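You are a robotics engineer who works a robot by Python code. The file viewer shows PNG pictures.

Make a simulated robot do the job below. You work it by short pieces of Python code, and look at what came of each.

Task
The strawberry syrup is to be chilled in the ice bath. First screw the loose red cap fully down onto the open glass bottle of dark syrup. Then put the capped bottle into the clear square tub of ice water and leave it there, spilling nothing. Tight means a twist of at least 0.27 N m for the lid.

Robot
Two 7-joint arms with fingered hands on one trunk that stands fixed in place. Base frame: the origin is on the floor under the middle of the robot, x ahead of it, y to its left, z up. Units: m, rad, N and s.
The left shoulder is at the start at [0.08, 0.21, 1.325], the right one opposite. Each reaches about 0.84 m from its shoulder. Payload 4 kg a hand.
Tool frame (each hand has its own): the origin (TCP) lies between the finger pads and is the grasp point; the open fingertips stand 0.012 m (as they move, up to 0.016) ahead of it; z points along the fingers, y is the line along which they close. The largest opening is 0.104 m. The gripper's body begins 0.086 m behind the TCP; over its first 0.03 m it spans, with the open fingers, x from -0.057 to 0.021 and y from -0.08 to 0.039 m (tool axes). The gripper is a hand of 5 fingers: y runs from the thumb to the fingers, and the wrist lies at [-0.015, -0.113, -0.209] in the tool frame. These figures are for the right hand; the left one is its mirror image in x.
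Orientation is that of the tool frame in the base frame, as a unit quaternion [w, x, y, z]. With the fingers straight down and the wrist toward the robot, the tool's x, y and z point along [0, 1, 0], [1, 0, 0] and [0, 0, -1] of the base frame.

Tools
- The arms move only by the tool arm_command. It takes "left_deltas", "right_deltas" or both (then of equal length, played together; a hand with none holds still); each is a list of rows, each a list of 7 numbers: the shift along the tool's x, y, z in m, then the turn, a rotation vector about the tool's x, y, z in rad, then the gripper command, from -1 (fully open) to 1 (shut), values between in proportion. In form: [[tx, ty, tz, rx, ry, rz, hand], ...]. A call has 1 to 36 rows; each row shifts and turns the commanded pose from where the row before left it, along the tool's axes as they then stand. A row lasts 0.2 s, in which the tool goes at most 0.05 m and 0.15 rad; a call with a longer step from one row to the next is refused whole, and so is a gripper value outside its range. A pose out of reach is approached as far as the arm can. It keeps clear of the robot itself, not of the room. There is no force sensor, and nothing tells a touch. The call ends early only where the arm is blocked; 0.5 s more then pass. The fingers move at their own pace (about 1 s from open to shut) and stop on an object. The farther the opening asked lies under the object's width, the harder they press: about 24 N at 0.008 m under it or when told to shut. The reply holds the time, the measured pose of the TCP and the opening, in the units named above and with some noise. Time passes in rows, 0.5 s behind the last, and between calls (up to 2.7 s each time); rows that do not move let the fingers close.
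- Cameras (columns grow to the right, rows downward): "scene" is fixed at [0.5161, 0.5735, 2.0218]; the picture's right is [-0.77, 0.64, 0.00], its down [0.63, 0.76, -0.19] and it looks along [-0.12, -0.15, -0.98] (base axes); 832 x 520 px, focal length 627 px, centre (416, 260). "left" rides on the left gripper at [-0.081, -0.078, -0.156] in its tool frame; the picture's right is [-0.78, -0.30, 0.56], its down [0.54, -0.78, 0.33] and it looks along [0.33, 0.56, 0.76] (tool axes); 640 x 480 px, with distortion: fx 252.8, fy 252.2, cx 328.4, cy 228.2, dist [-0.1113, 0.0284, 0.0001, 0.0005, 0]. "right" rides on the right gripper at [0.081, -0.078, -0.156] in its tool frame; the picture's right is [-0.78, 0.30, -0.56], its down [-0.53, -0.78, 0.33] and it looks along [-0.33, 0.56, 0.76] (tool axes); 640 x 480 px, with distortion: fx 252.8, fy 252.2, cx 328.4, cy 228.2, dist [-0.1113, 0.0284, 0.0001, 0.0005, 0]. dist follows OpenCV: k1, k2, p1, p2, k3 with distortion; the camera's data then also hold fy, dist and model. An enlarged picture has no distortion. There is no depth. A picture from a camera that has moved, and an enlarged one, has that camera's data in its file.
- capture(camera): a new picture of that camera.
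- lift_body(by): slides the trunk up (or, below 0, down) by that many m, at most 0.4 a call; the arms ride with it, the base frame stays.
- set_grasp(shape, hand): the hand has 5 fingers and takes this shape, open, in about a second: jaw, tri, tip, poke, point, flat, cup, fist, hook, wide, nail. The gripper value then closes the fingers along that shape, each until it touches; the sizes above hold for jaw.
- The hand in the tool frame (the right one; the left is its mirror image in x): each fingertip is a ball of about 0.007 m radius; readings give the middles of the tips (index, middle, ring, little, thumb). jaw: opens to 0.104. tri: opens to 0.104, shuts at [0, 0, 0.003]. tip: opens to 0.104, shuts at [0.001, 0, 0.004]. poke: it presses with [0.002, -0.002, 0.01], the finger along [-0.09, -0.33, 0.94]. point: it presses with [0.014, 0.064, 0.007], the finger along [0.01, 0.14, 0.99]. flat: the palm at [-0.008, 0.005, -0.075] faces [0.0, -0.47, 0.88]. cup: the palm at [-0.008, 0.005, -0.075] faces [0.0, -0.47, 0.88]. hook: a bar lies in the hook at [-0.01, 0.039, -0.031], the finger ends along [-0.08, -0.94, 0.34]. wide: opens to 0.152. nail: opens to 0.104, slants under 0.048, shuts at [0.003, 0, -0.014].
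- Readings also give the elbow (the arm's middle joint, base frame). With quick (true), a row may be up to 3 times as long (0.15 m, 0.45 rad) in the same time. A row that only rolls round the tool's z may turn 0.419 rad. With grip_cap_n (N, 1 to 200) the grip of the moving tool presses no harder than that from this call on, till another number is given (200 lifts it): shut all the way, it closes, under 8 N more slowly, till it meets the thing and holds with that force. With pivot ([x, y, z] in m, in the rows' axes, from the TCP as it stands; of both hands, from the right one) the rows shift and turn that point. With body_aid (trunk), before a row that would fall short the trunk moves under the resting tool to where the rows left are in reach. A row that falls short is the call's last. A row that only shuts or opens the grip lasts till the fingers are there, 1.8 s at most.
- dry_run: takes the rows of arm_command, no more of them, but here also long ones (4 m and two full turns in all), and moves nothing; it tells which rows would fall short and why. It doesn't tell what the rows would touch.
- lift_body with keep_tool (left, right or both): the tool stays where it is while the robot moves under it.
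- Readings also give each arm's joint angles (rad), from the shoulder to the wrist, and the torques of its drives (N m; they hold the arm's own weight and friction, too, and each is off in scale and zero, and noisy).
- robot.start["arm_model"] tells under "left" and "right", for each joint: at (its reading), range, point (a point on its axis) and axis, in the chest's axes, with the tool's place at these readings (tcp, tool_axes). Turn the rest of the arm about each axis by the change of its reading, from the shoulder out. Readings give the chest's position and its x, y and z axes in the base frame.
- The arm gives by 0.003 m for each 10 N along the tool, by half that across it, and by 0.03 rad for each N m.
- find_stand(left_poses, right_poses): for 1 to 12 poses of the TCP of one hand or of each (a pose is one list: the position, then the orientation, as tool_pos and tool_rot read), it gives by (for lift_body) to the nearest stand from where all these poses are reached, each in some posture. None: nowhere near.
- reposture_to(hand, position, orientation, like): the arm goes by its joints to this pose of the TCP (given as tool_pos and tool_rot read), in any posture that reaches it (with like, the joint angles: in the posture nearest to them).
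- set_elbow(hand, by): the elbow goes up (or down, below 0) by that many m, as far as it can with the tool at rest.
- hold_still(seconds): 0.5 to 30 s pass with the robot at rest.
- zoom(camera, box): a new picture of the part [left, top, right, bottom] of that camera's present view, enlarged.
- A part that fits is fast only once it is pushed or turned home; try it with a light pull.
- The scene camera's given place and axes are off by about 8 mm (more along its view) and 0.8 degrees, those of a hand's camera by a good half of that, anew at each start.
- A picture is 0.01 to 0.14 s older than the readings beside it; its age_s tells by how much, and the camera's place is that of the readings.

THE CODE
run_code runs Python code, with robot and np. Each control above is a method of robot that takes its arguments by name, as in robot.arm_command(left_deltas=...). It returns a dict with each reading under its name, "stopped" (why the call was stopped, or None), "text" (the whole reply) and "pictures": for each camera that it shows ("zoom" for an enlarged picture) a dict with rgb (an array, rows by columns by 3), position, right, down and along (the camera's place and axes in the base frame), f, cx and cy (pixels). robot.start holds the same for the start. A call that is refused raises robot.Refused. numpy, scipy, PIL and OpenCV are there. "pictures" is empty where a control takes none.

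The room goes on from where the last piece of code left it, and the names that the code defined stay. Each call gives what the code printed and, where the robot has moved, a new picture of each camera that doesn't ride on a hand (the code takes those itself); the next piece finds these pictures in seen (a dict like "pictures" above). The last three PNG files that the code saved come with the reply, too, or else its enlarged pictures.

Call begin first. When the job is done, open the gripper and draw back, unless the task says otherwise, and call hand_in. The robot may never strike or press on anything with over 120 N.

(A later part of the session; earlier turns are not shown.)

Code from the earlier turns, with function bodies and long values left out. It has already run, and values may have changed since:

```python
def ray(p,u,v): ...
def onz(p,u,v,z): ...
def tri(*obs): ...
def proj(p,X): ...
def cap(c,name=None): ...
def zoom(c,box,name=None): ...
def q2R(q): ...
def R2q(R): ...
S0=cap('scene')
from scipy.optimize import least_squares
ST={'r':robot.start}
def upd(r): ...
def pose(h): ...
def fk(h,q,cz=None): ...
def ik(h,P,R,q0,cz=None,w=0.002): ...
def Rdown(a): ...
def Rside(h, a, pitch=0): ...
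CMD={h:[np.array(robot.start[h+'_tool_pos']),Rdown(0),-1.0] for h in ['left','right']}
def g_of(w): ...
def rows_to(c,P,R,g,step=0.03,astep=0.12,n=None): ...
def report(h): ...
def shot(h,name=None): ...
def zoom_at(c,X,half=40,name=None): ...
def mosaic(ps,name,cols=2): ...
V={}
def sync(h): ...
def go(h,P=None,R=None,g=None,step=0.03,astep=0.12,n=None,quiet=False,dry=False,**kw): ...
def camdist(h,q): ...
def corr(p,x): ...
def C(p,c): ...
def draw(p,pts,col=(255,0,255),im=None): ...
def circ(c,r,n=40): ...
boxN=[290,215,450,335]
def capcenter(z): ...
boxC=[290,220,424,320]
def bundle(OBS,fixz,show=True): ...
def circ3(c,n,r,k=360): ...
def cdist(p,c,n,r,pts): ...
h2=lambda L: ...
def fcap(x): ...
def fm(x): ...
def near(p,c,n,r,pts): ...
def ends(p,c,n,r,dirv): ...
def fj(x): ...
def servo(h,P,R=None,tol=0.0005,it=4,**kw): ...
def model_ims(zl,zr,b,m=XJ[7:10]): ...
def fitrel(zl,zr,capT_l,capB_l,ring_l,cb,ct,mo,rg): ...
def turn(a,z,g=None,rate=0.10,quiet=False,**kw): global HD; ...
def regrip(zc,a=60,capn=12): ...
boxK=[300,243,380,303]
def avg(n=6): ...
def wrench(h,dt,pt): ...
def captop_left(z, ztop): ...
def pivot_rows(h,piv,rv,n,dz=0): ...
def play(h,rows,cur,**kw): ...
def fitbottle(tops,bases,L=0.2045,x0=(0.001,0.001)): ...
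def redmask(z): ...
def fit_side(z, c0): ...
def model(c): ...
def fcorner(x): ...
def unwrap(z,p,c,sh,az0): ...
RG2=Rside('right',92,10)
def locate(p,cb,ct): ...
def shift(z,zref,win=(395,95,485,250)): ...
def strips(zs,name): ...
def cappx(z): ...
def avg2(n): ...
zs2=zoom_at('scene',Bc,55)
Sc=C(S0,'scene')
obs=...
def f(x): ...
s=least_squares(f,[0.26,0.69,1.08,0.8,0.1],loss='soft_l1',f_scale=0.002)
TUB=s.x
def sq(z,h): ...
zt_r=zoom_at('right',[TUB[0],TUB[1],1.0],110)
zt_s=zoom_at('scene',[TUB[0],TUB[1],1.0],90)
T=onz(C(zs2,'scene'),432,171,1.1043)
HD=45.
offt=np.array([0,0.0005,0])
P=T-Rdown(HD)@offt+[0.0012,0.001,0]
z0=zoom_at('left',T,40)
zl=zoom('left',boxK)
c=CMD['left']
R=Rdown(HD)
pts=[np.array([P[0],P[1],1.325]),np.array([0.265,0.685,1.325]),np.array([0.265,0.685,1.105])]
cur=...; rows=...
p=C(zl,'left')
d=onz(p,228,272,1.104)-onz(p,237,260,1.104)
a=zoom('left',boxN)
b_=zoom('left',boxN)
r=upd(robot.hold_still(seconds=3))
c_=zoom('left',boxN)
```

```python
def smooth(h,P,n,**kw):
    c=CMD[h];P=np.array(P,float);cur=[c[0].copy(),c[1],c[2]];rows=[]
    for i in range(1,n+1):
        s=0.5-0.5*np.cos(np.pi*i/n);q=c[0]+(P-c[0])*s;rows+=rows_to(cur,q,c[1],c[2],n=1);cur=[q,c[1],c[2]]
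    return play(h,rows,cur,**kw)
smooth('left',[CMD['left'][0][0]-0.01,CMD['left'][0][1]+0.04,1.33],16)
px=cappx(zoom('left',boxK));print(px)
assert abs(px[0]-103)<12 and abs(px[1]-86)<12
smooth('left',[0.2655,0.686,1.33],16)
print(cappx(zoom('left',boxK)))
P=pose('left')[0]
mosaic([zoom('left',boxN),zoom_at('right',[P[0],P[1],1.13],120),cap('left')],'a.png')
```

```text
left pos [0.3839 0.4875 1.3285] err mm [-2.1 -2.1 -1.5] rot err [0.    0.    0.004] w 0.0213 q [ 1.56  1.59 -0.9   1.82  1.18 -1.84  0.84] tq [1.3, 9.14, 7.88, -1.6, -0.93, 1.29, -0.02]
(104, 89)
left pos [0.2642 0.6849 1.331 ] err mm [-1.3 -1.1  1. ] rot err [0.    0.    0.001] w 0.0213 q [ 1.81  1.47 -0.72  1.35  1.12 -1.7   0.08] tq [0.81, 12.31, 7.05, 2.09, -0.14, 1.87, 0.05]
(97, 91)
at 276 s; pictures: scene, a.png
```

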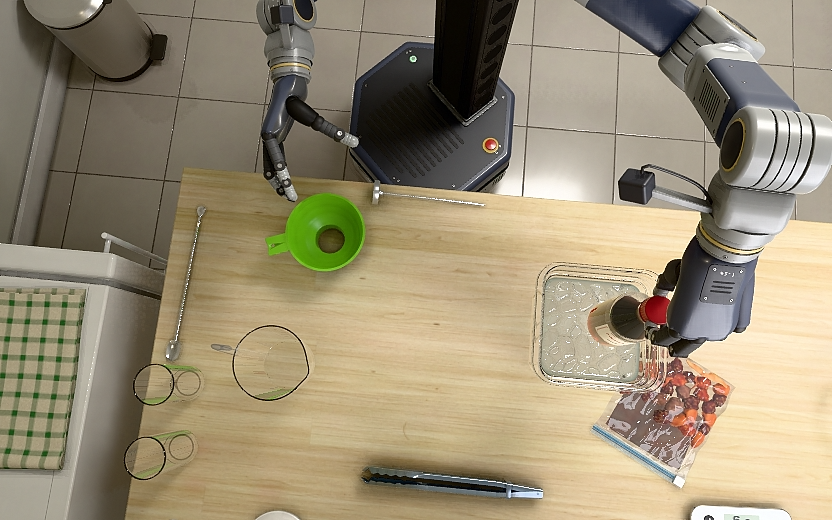

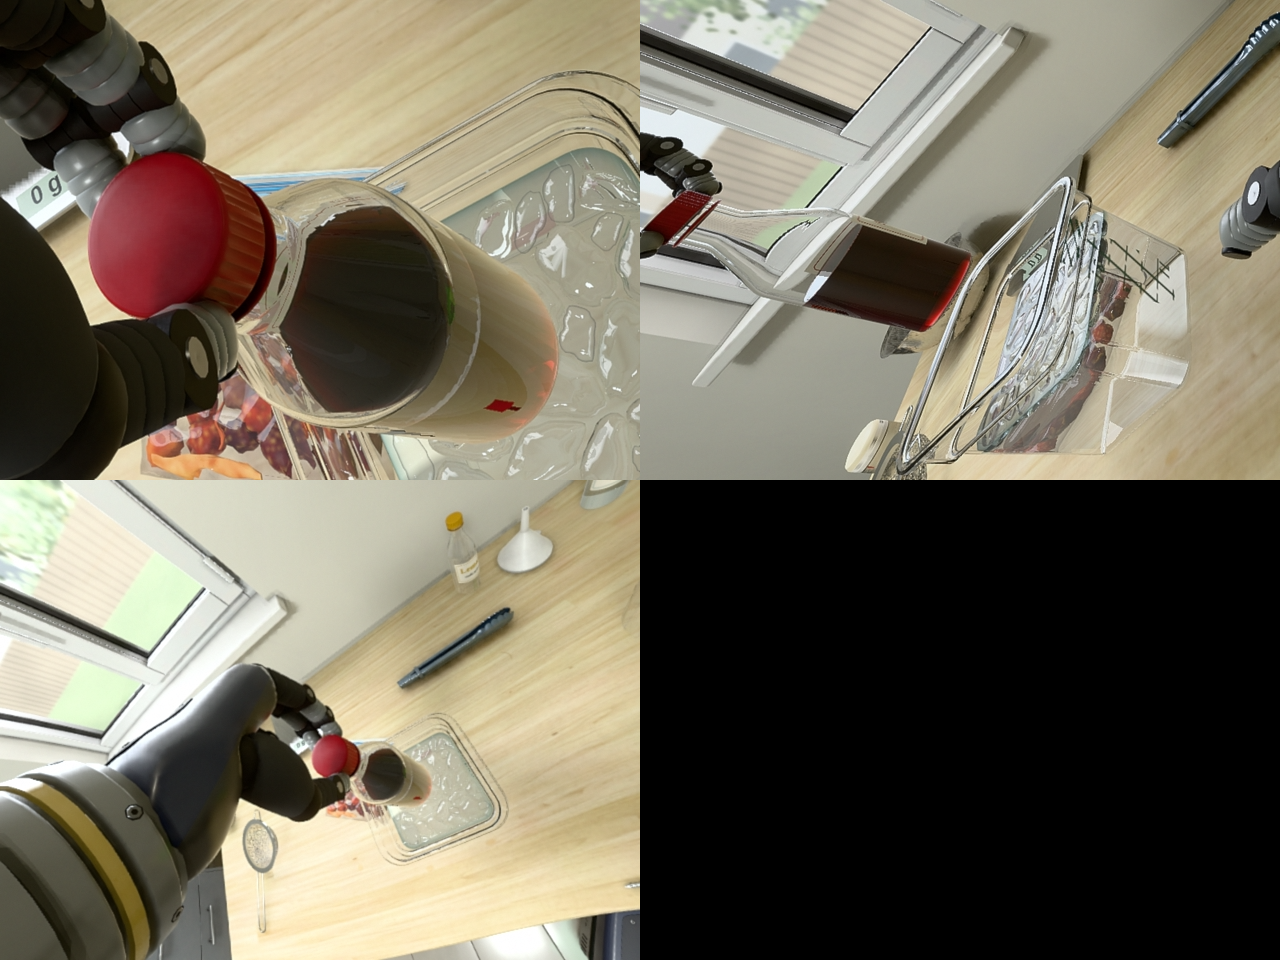

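```python
X,Y=CMD['left'][0][:2]
smooth('left',[X,Y,1.235],10)
ims=[]
for zz in [1.20,1.16,1.125]:
    smooth('left',[X,Y,zz],8);px=cappx(zoom('left',boxK));print(px)
    ims.append(zoom_at('right',[X,Y,1.02],100))
    if pose('left')[0][2]-zz>0.004: break
ims.append(zoom('left',boxN))
mosaic(ims,'a.png')
```

```text
left pos [0.2632 0.6831 1.2349] err mm [-2.3 -2.9 -0.1] rot err [0.    0.    0.004] w 0.0212 q [ 1.73  1.11 -0.58  1.48  0.8  -1.7  -0.05] tq [1.29, 11.88, 5.41, 3.86, 0.13, 1.69, 0.03]
left pos [0.2627 0.6849 1.1993] err mm [-2.8 -1.1 -0.7] rot err [0.    0.    0.004] w 0.0212 q [ 1.67  0.98 -0.48  1.5   0.67 -1.7  -0.14] tq [0.81, 11.74, 4.8, 3.93, 0.23, 1.6, 0.05]
(105, 87)
left pos [0.2632 0.6836 1.16  ] err mm [-2.3 -2.4  0. ] rot err [0.    0.    0.004] w 0.0212 q [ 1.64  0.86 -0.44  1.51  0.59 -1.64 -0.21] tq [0.36, 11.02, 4.03, 4.47, 0.22, 1.41, 0.01]
(107, 85)
left pos [0.2628 0.6839 1.1263] err mm [-2.7 -2.1  1.3] rot err [0.    0.    0.004] w 0.0207 q [ 1.61  0.76 -0.39  1.5   0.53 -1.58 -0.27] tq [0.59, 10.37, 3.9, 4.72, 0.23, 1.22, -0.02]
(105, 84)
at 285 s; pictures: scene, a.png
```

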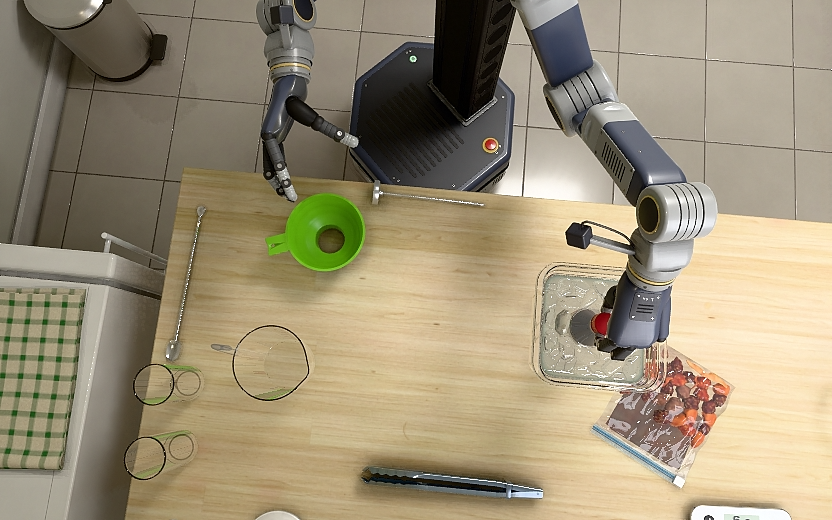

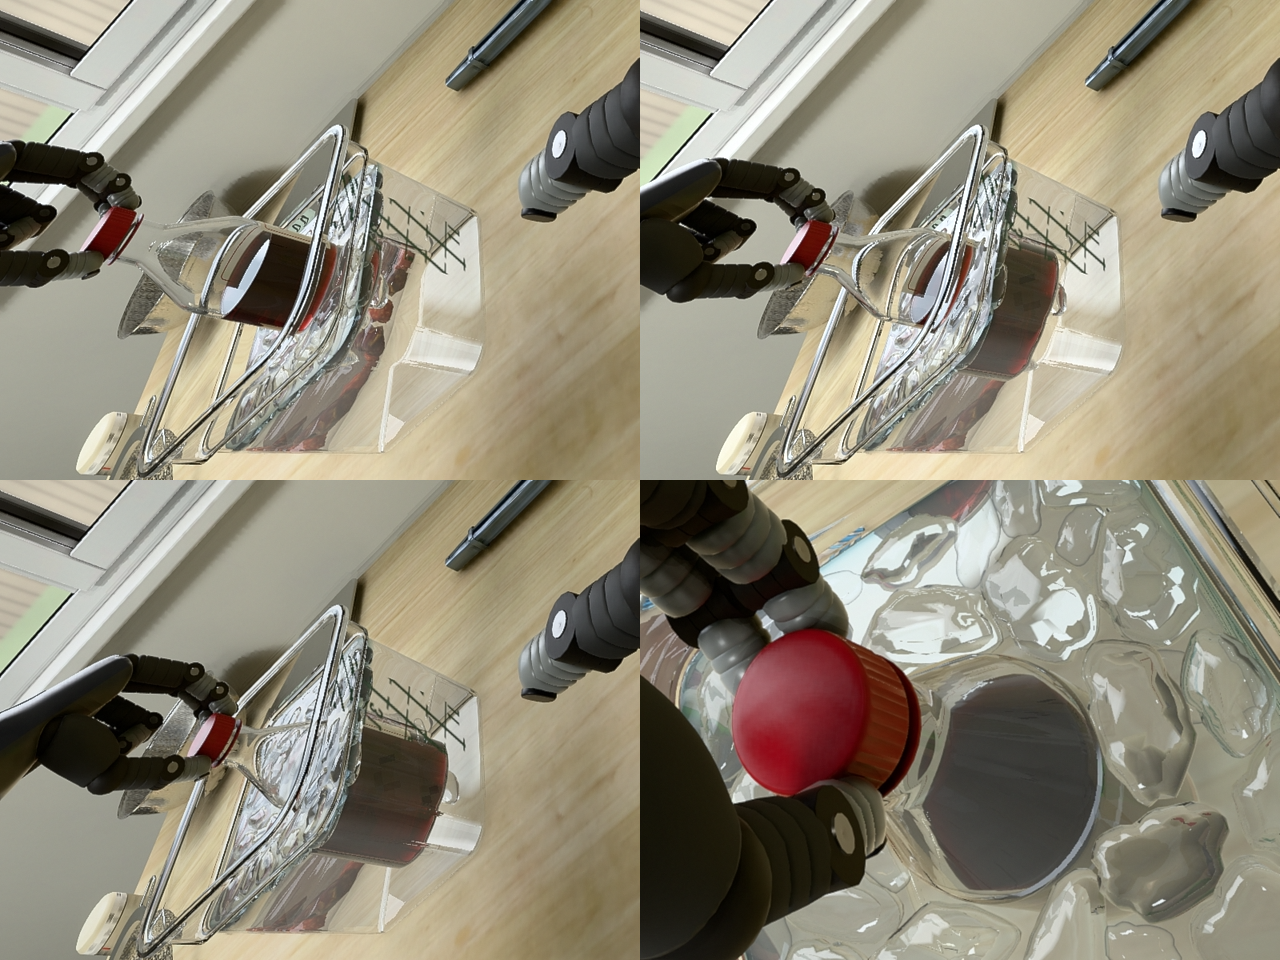

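```python
smooth('left',[X,Y,1.113],5)
for zz in np.arange(1.111,1.0985,-0.002):
    r=go('left',[X,Y,zz],n=2)
    e=pose('left')[0][2]-zz
    if e>0.0022 or r['left_joint torques'][1]<8.6: break
print(cappx(zoom('left',boxK)))
mosaic([zoom_at('right',[X,Y,1.0],90),zoom('left',boxN)],'a.png')
```

```text
left pos [0.2642 0.6836 1.1133] err mm [-1.3 -2.4  0.3] rot err [0.    0.    0.001] w 0.0206 q [ 1.61  0.74 -0.39  1.49  0.52 -1.55 -0.29] tq [1.44, 9.4, 3.92, 4.63, 0.15, 1.0, 0.0]
left pos [0.264  0.6835 1.1132] err mm [-1.5 -2.5  2.2] rot err [ 0.002 -0.001  0.004] w 0.0206 q [ 1.61  0.74 -0.39  1.49  0.52 -1.54 -0.29] tq [0.74, 9.14, 3.49, 4.53, 0.1, 0.95, -0.03]
left pos [0.2633 0.6831 1.1134] err mm [-2.2 -2.9  4.4] rot err [0.004 0.    0.004] w 0.0206 q [ 1.61  0.74 -0.39  1.48  0.52 -1.54 -0.29] tq [0.41, 7.51, 3.11, 2.63, 0.02, 0.65, -0.07]
(103, 84)
at 290 s; pictures: scene, a.png
```

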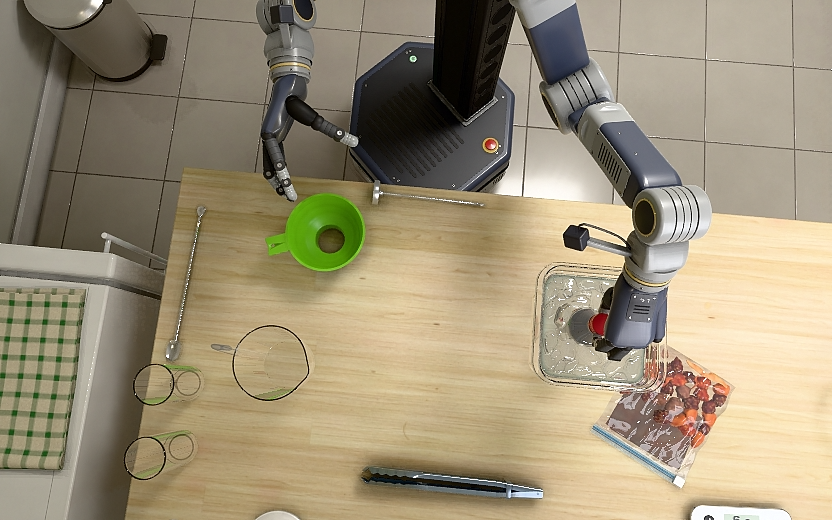

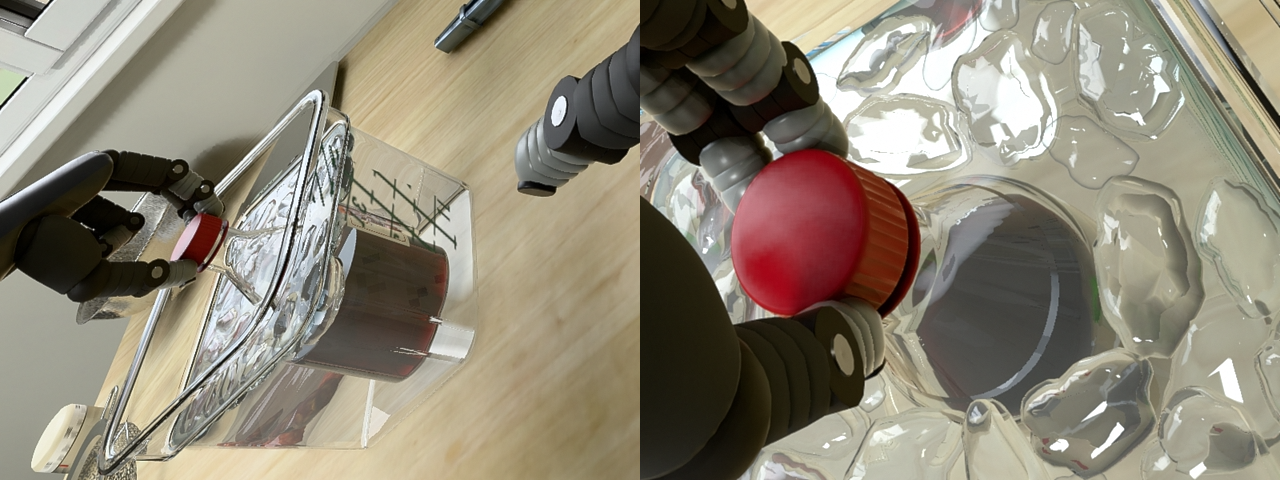

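```python
go('left',[X,Y,1.112],n=2)
go('left',g=1.0,n=3,grip_cap_n=4,quiet=True)
go('left',g=g_of(0.036),n=3)
a=zoom('left',boxN);print(cappx(zoom('left',boxK)))
upd(robot.hold_still(seconds=2));print(cappx(zoom('left',boxK)))
go('left',g=g_of(0.056),n=3)
upd(robot.hold_still(seconds=2));print(cappx(zoom('left',boxK)))
mosaic([a,zoom('left',boxN),zoom_at('right',[X,Y,1.0],90)],'a.png')
```

```text
left pos [0.2641 0.6853 1.1131] err mm [-1.4 -0.7  1.1] rot err [0.    0.    0.004] w 0.0206 q [ 1.61  0.74 -0.39  1.48  0.52 -1.55 -0.29] tq [0.85, 9.25, 3.64, 4.64, 0.19, 1.0, 0.01]
left pos [0.2654 0.6848 1.1134] err mm [-0.1 -1.2  1.4] rot err [ 0.002 -0.001  0.004] w 0.0342 q [ 1.61  0.74 -0.39  1.48  0.52 -1.54 -0.29] tq [0.38, 9.4, 3.46, 4.5, 0.15, 0.93, 0.02]
(76, 189)
(77, 189)
left pos [0.2654 0.6847 1.1136] err mm [-0.1 -1.3  1.6] rot err [ 0.002 -0.001  0.004] w 0.0544 q [ 1.61  0.74 -0.39  1.48  0.52 -1.54 -0.29] tq [0.55, 9.29, 3.35, 4.02, 0.18, 1.0, -0.1]
(125, 223)
at 303 s; pictures: scene, a.png
```

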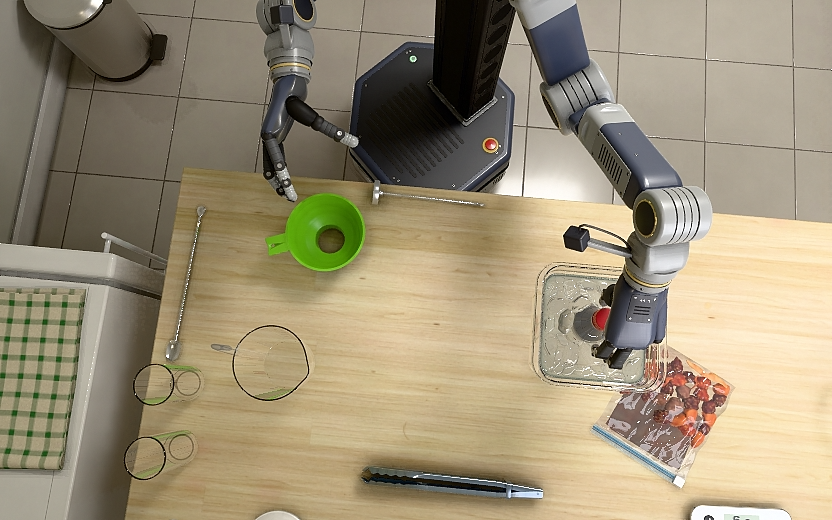

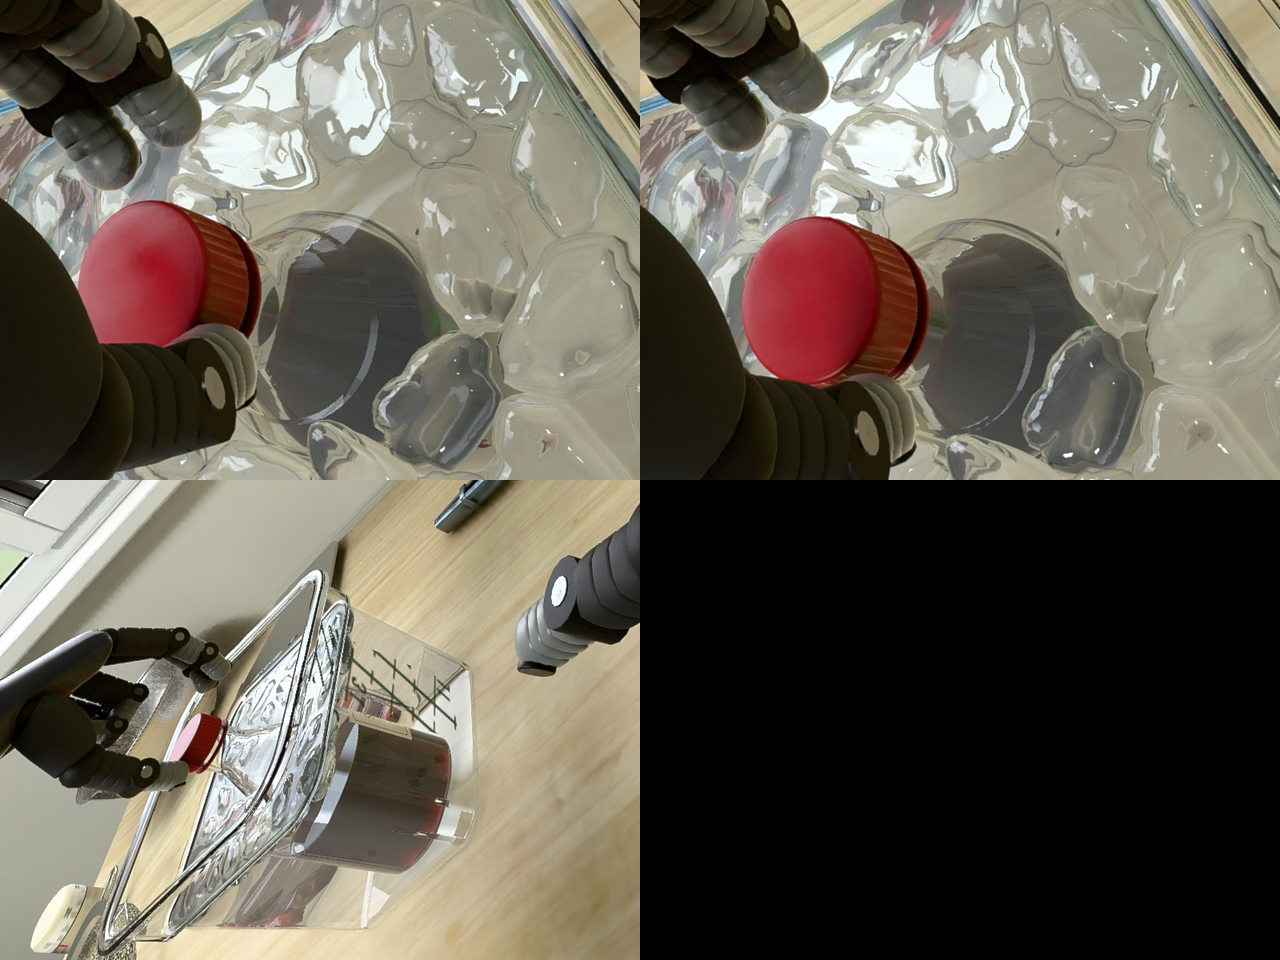

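```python
Tq=np.array([0.258,0.672,1.11])
zl=zoom('left',boxC);zr=zoom_at('right',Tq,30);zs=zoom_at('scene',Tq-[0,0,0.06],60);zr2=zoom_at('right',[X,Y,0.98],50)
mosaic([zl,zr,zs,zr2],'a.png')
upd(robot.hold_still(seconds=4));print(cappx(zoom('left',boxK)))
mosaic([zoom('left',boxC),zoom_at('right',Tq,30),zoom_at('scene',Tq-[0,0,0.06],60),zoom_at('right',[X,Y,0.98],50)],'b.png')
```

```text
(125, 222)
at 307 s; pictures: scene, a.png, b.png
```

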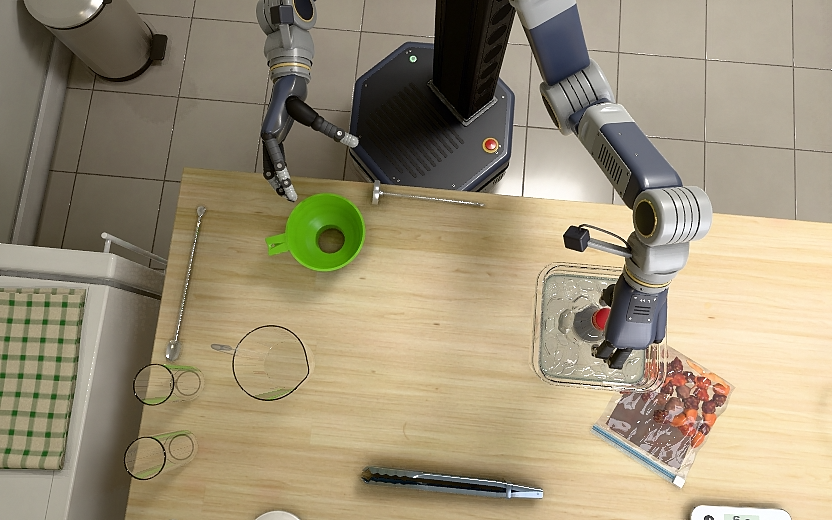

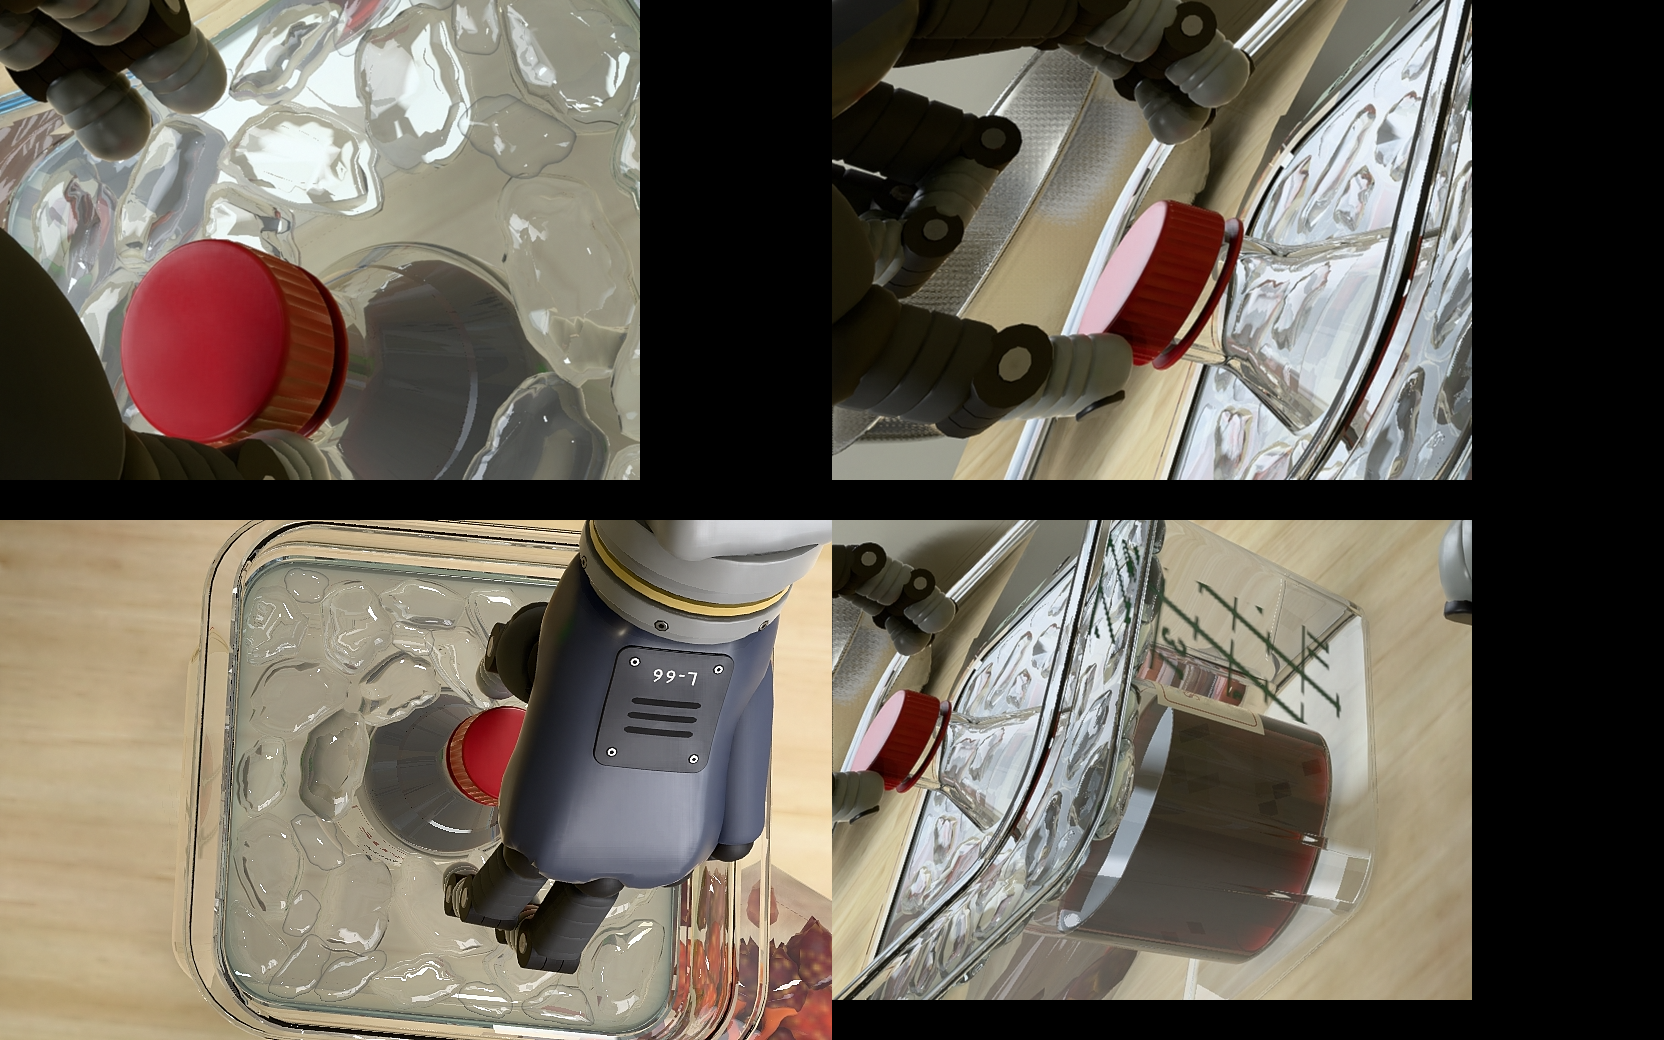

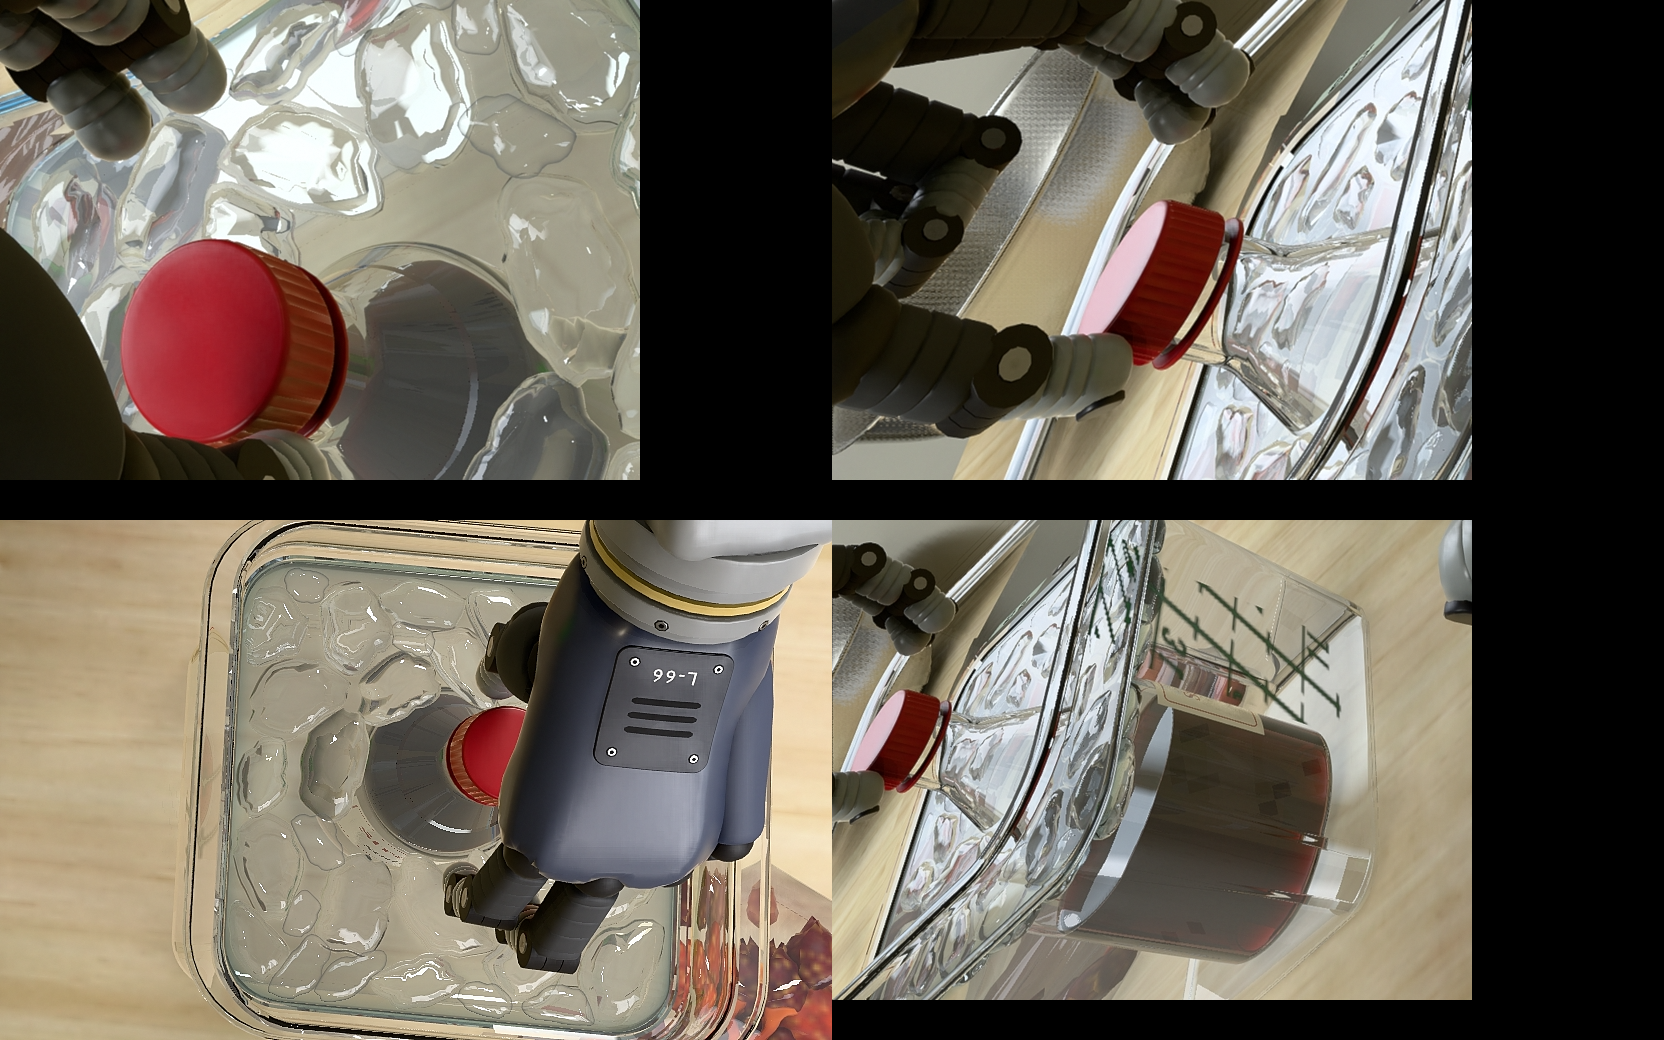

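```python
pl,pr,ps=C(zl,'left'),C(zr,'right'),C(zs,'scene')
T,e=tri((pl,201,340),(pr,292,271));print(T,e)
P,R=pose('left');print('in tool',R.T@(T-P),ST['r']['left_fingertips'])
topl=[(122,345),(135,290),(165,253),(205,239),(130,395),(160,432),(281,325),(272,385),(265,275)]
botl=[(335,345),(328,305),(328,390),(310,420)]
ringl=[(347,350),(341,312),(340,390),(322,425)]
def fc(x):
    n=np.array([x[3]-1,x[4]-1,1]);n/=np.linalg.norm(n);t=x[:3]
    return np.r_[cdist(pl,t,n,0.0159,np.array(topl,float)),cdist(pl,t-n*0.0155,n,0.0162,np.array(botl,float)),cdist(pl,t-n*0.0185,n,0.0164,np.array(ringl,float)),
     cdist(corr(pr,x[5:11]-1),t,n,0.0157,np.array([(335,202),(328,240),(300,295),(270,330),(258,300),(285,245),(310,213)],float)),
     cdist(corr(pr,x[5:11]-1),t-n*0.0185,n,0.0164,np.array([(411,225),(400,265),(372,320),(345,358),(328,369)],float)),(x[5:11]-1)/0.002]
s=least_squares(fc,np.r_[T,1,1,np.ones(6)],x_scale=np.r_[[.001]*3,.05,.05,[.002]*6],loss='soft_l1');x=s.x
n=np.array([x[3]-1,x[4]-1,1]);print(x[:3],n,'tilt',np.degrees(np.arctan(np.hypot(n[0],n[1]))),s.fun.round(1),'in tool',R.T@(x[:3]-P))
```

```text
[0.2539 0.6796 1.1119] [0.00010605884944088736, 0.00010605884944089651]
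in tool [ 0.0046 -0.0117  0.0017] [[-0.0094, 0.0347, 0.0054], [0.0082, 0.0354, 0.0042], [0.0256, -0.0072, -0.0565], [0.0355, -0.0086, -0.063], [-0.0006, -0.0365, 0.0027]]
[0.2539 0.6806 1.1114] [-0.0217  0.0376  1.    ] tilt 2.487131225464346 [-1.2  0.2  0.8 -0.4 -0.3 -0.5 -2.4 -0.4 -3.2 -1.  -0.1 -0.  -0.7  0.8  1.   0.8  2.4 -0.1  0.8 -0.  -5.5  6.   7.3  4.9  2.2  2.2  1.3  1.   0.5 -1.5  0.8
  1.6  0.   0.2 -0.3] in tool [ 0.0053 -0.0111  0.0022]
at 307 s; pictures: none, as the robot has not moved
```

```python
a=zoom('left',boxN)
go('left',g=g_of(0.070),n=3)
upd(robot.hold_still(seconds=3));print(cappx(zoom('left',boxK)))
b_=zoom('left',boxN)
go('left',g=g_of(0.090),n=3)
upd(robot.hold_still(seconds=3));print(cappx(zoom('left',boxK)))
mosaic([a,b_,zoom('left',boxN),zoom_at('right',[X,Y,1.0],70)],'a.png')
```

```text
left pos [0.2654 0.6847 1.1136] err mm [-0.1 -1.3  1.6] rot err [ 0.002 -0.001  0.004] w 0.0729 q [ 1.61  0.74 -0.39  1.48  0.52 -1.54 -0.29] tq [0.77, 9.52, 3.52, 4.29, 0.17, 0.96, -0.03]
(125, 223)
left pos [0.2654 0.6847 1.1136] err mm [-0.1 -1.3  1.6] rot err [ 0.002 -0.001  0.004] w 0.0907 q [ 1.61  0.74 -0.39  1.48  0.52 -1.54 -0.29] tq [0.99, 9.22, 3.6, 3.95, 0.16, 0.96, -0.04]
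(125, 223)
at 316 s; pictures: scene, a.png
```

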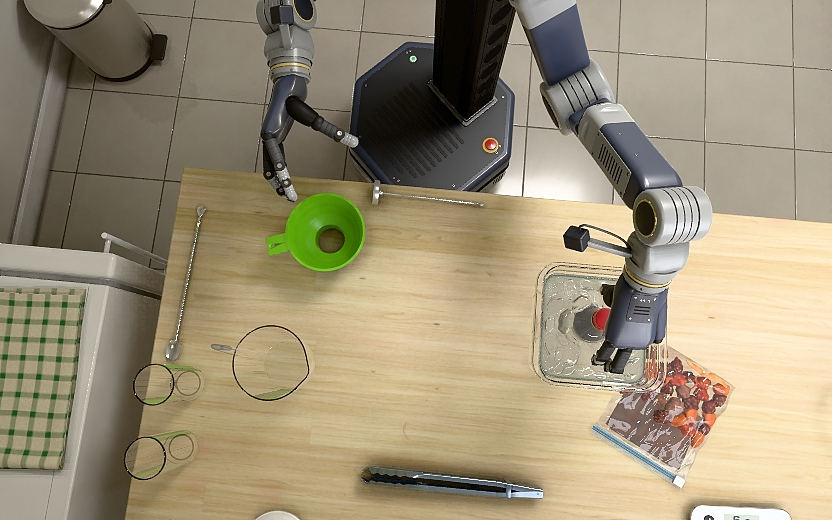

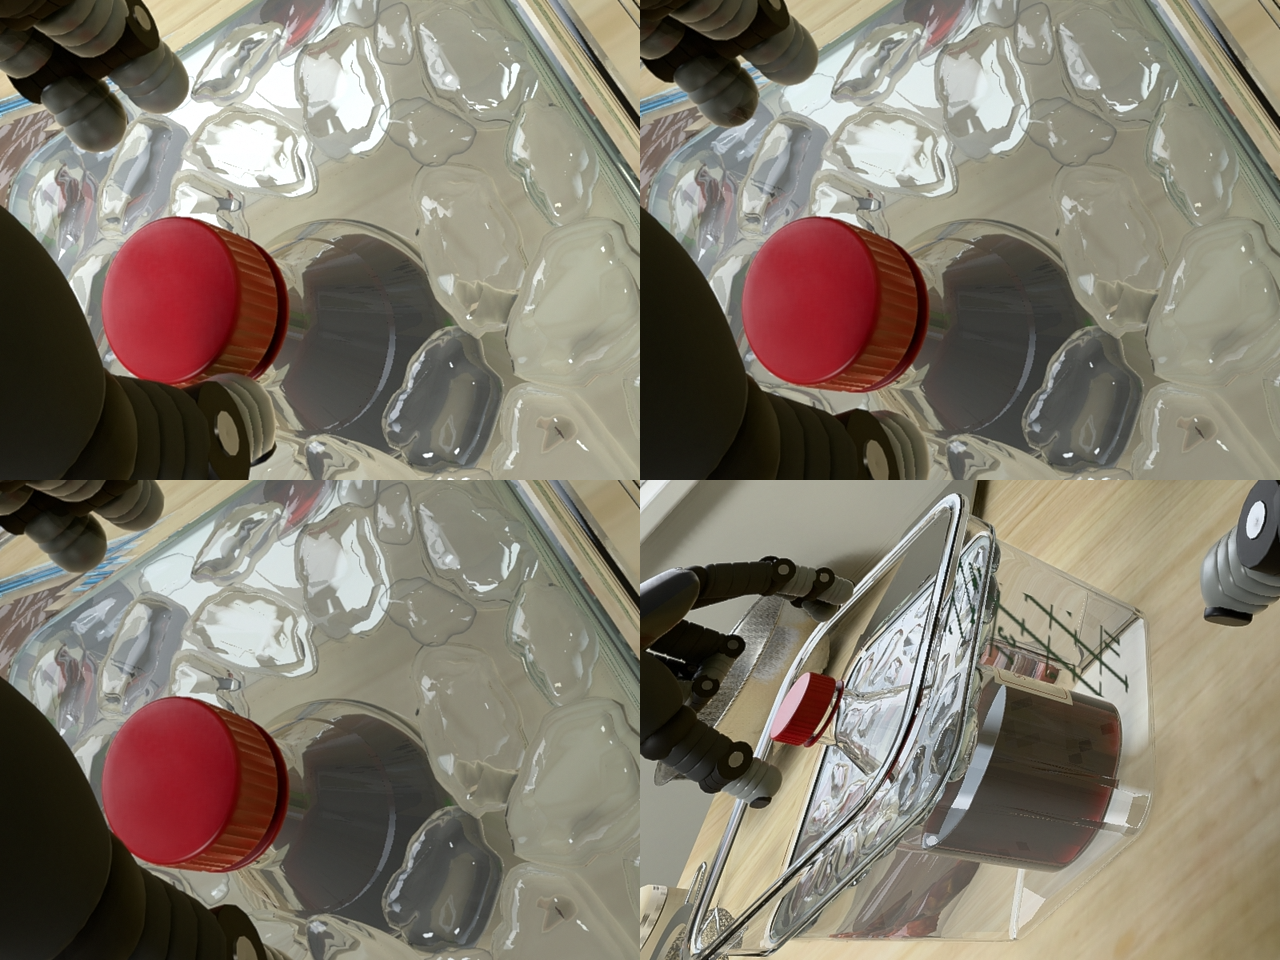

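```python
go('left',[X,Y,1.22],step=0.015,quiet=True)
za=zoom_at('left',T,60)
go('left',[0.30,0.56,1.27],Rdown(30),g=-1,step=0.025,quiet=True)
go('left',[0.33,0.42,1.30],Rdown(30),step=0.025)
s1=zoom_at('scene',[X,Y,1.05],75)
upd(robot.hold_still(seconds=10))
s2=zoom_at('scene',[X,Y,1.05],75);r2=zoom_at('right',[X,Y,1.01],65)
S1=cap('scene')
mosaic([s1,s2,za,r2],'a.png')
mosaic([S0,S1],'b.png',1)
print(tri((C(za,'left'),*capcenter(za)[0]),(C(s2,'scene'),*capcenter(s2)[0])))
```

```text
left pos [0.33   0.4183 1.2996] err mm [ 0.  -1.7 -0.4] rot err [0.002 0.003 0.002] w 0.0986 q [ 1.57  1.32 -0.7   2.14  1.22 -2.02  0.69] tq [1.31, 6.92, 5.13, -1.3, -0.39, 0.69, -0.08]
(array([0.2537, 0.6822, 1.1076]), [0.00044133798568351976, 0.00044133798568364596])
at 331 s; pictures: scene, a.png, b.png
```

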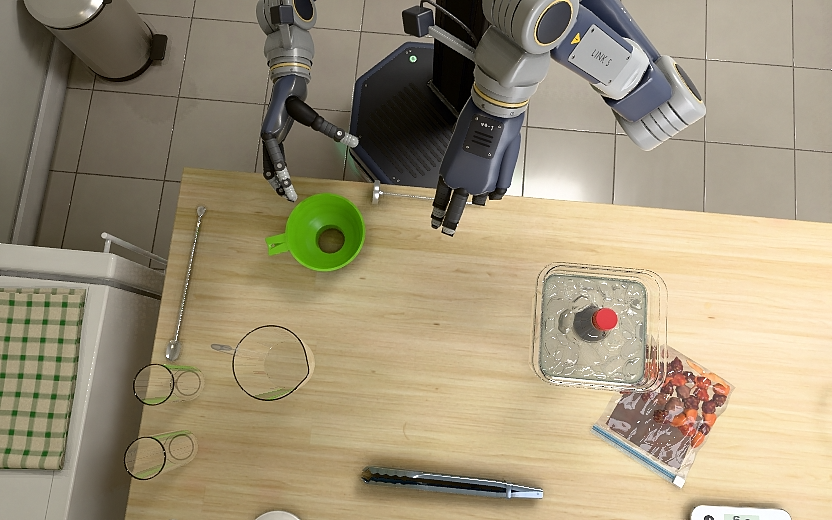

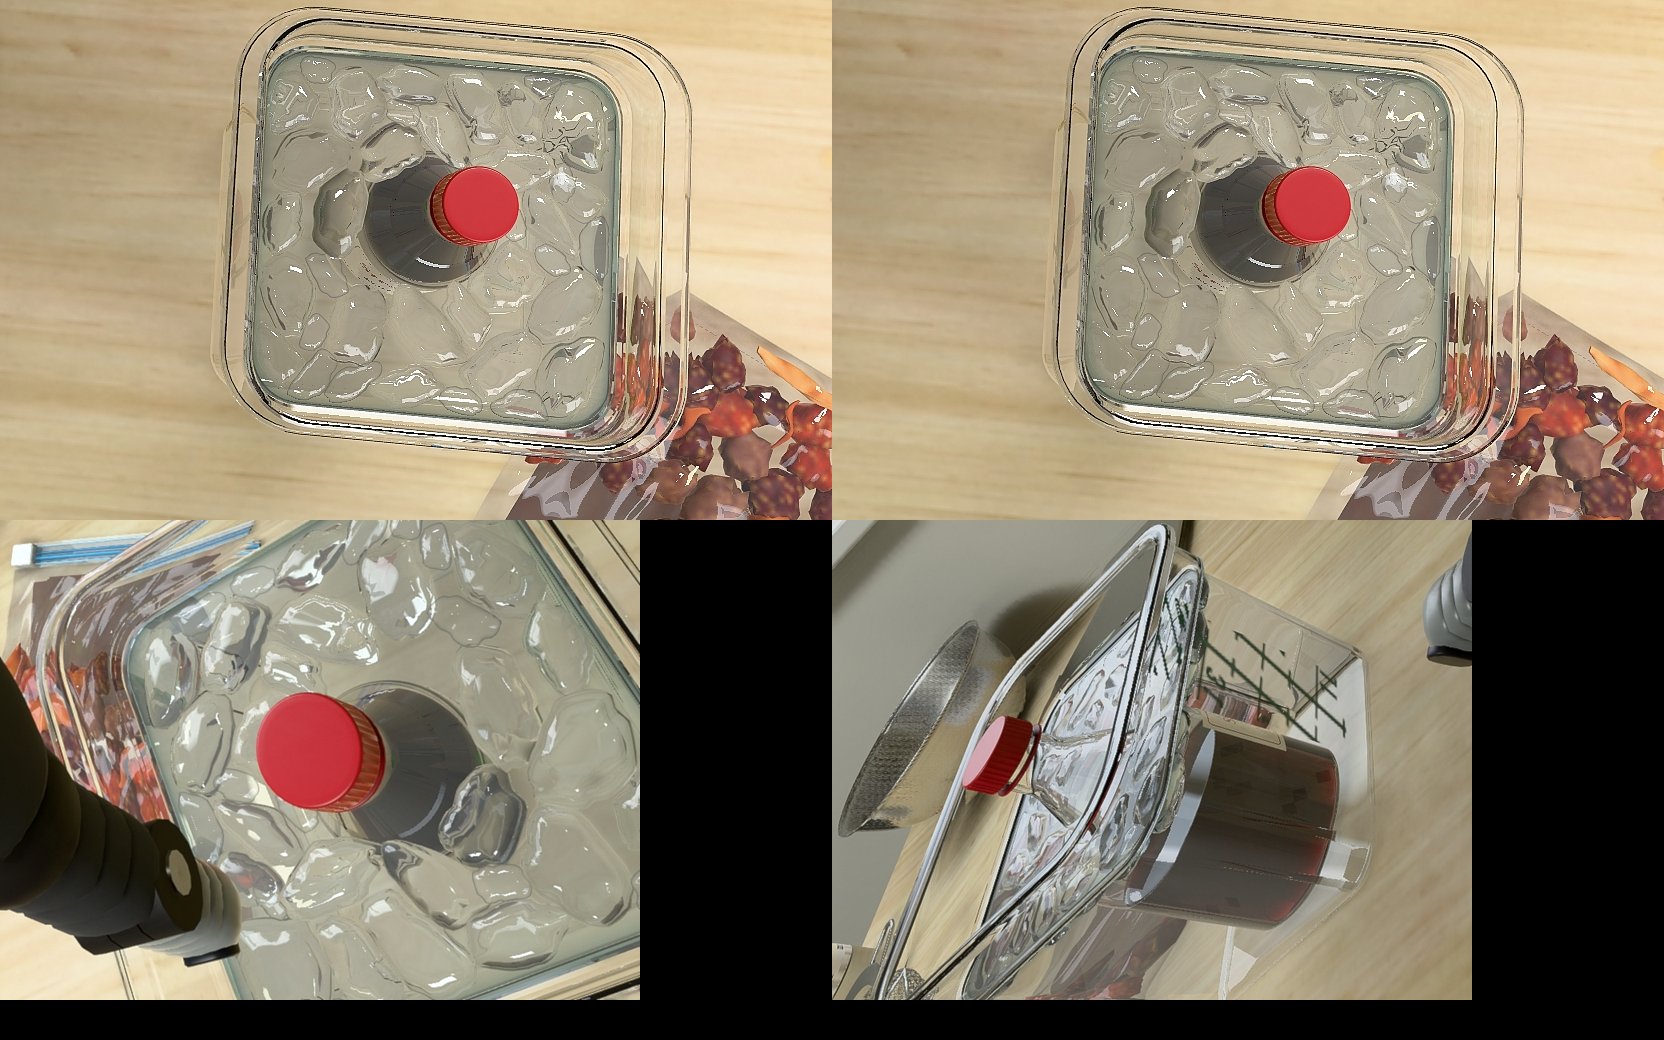

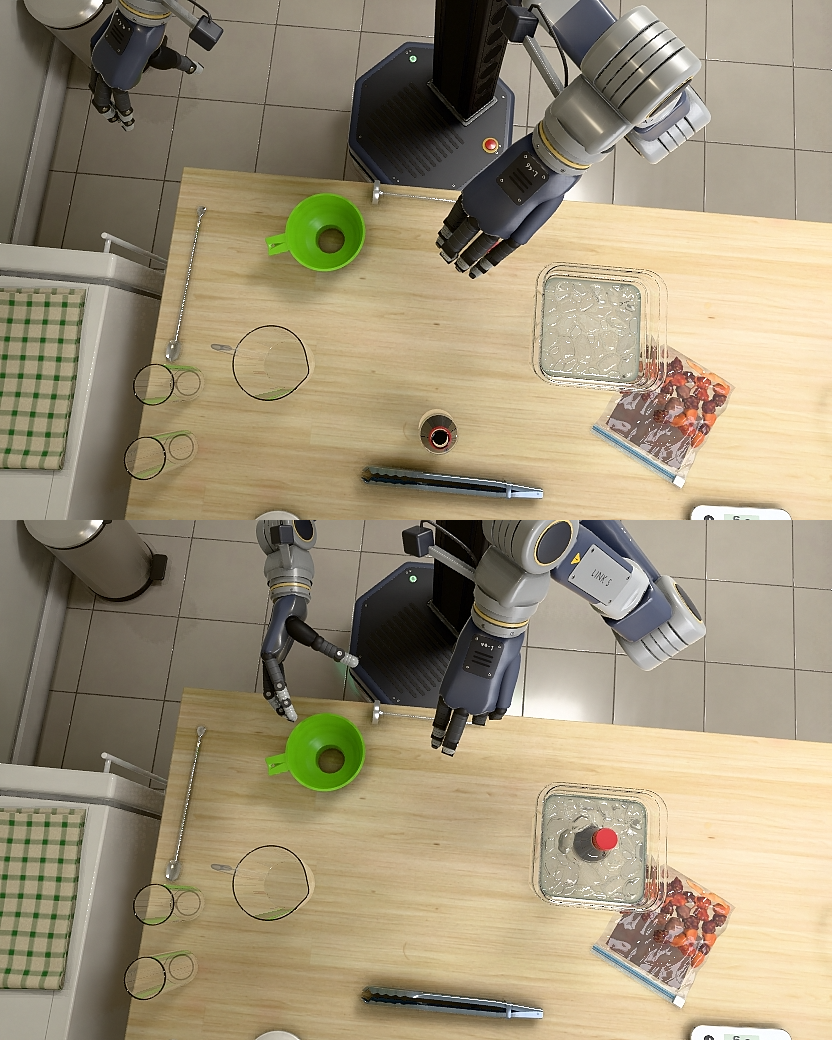

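Request:
hand_in()

```text
Handed in.
```

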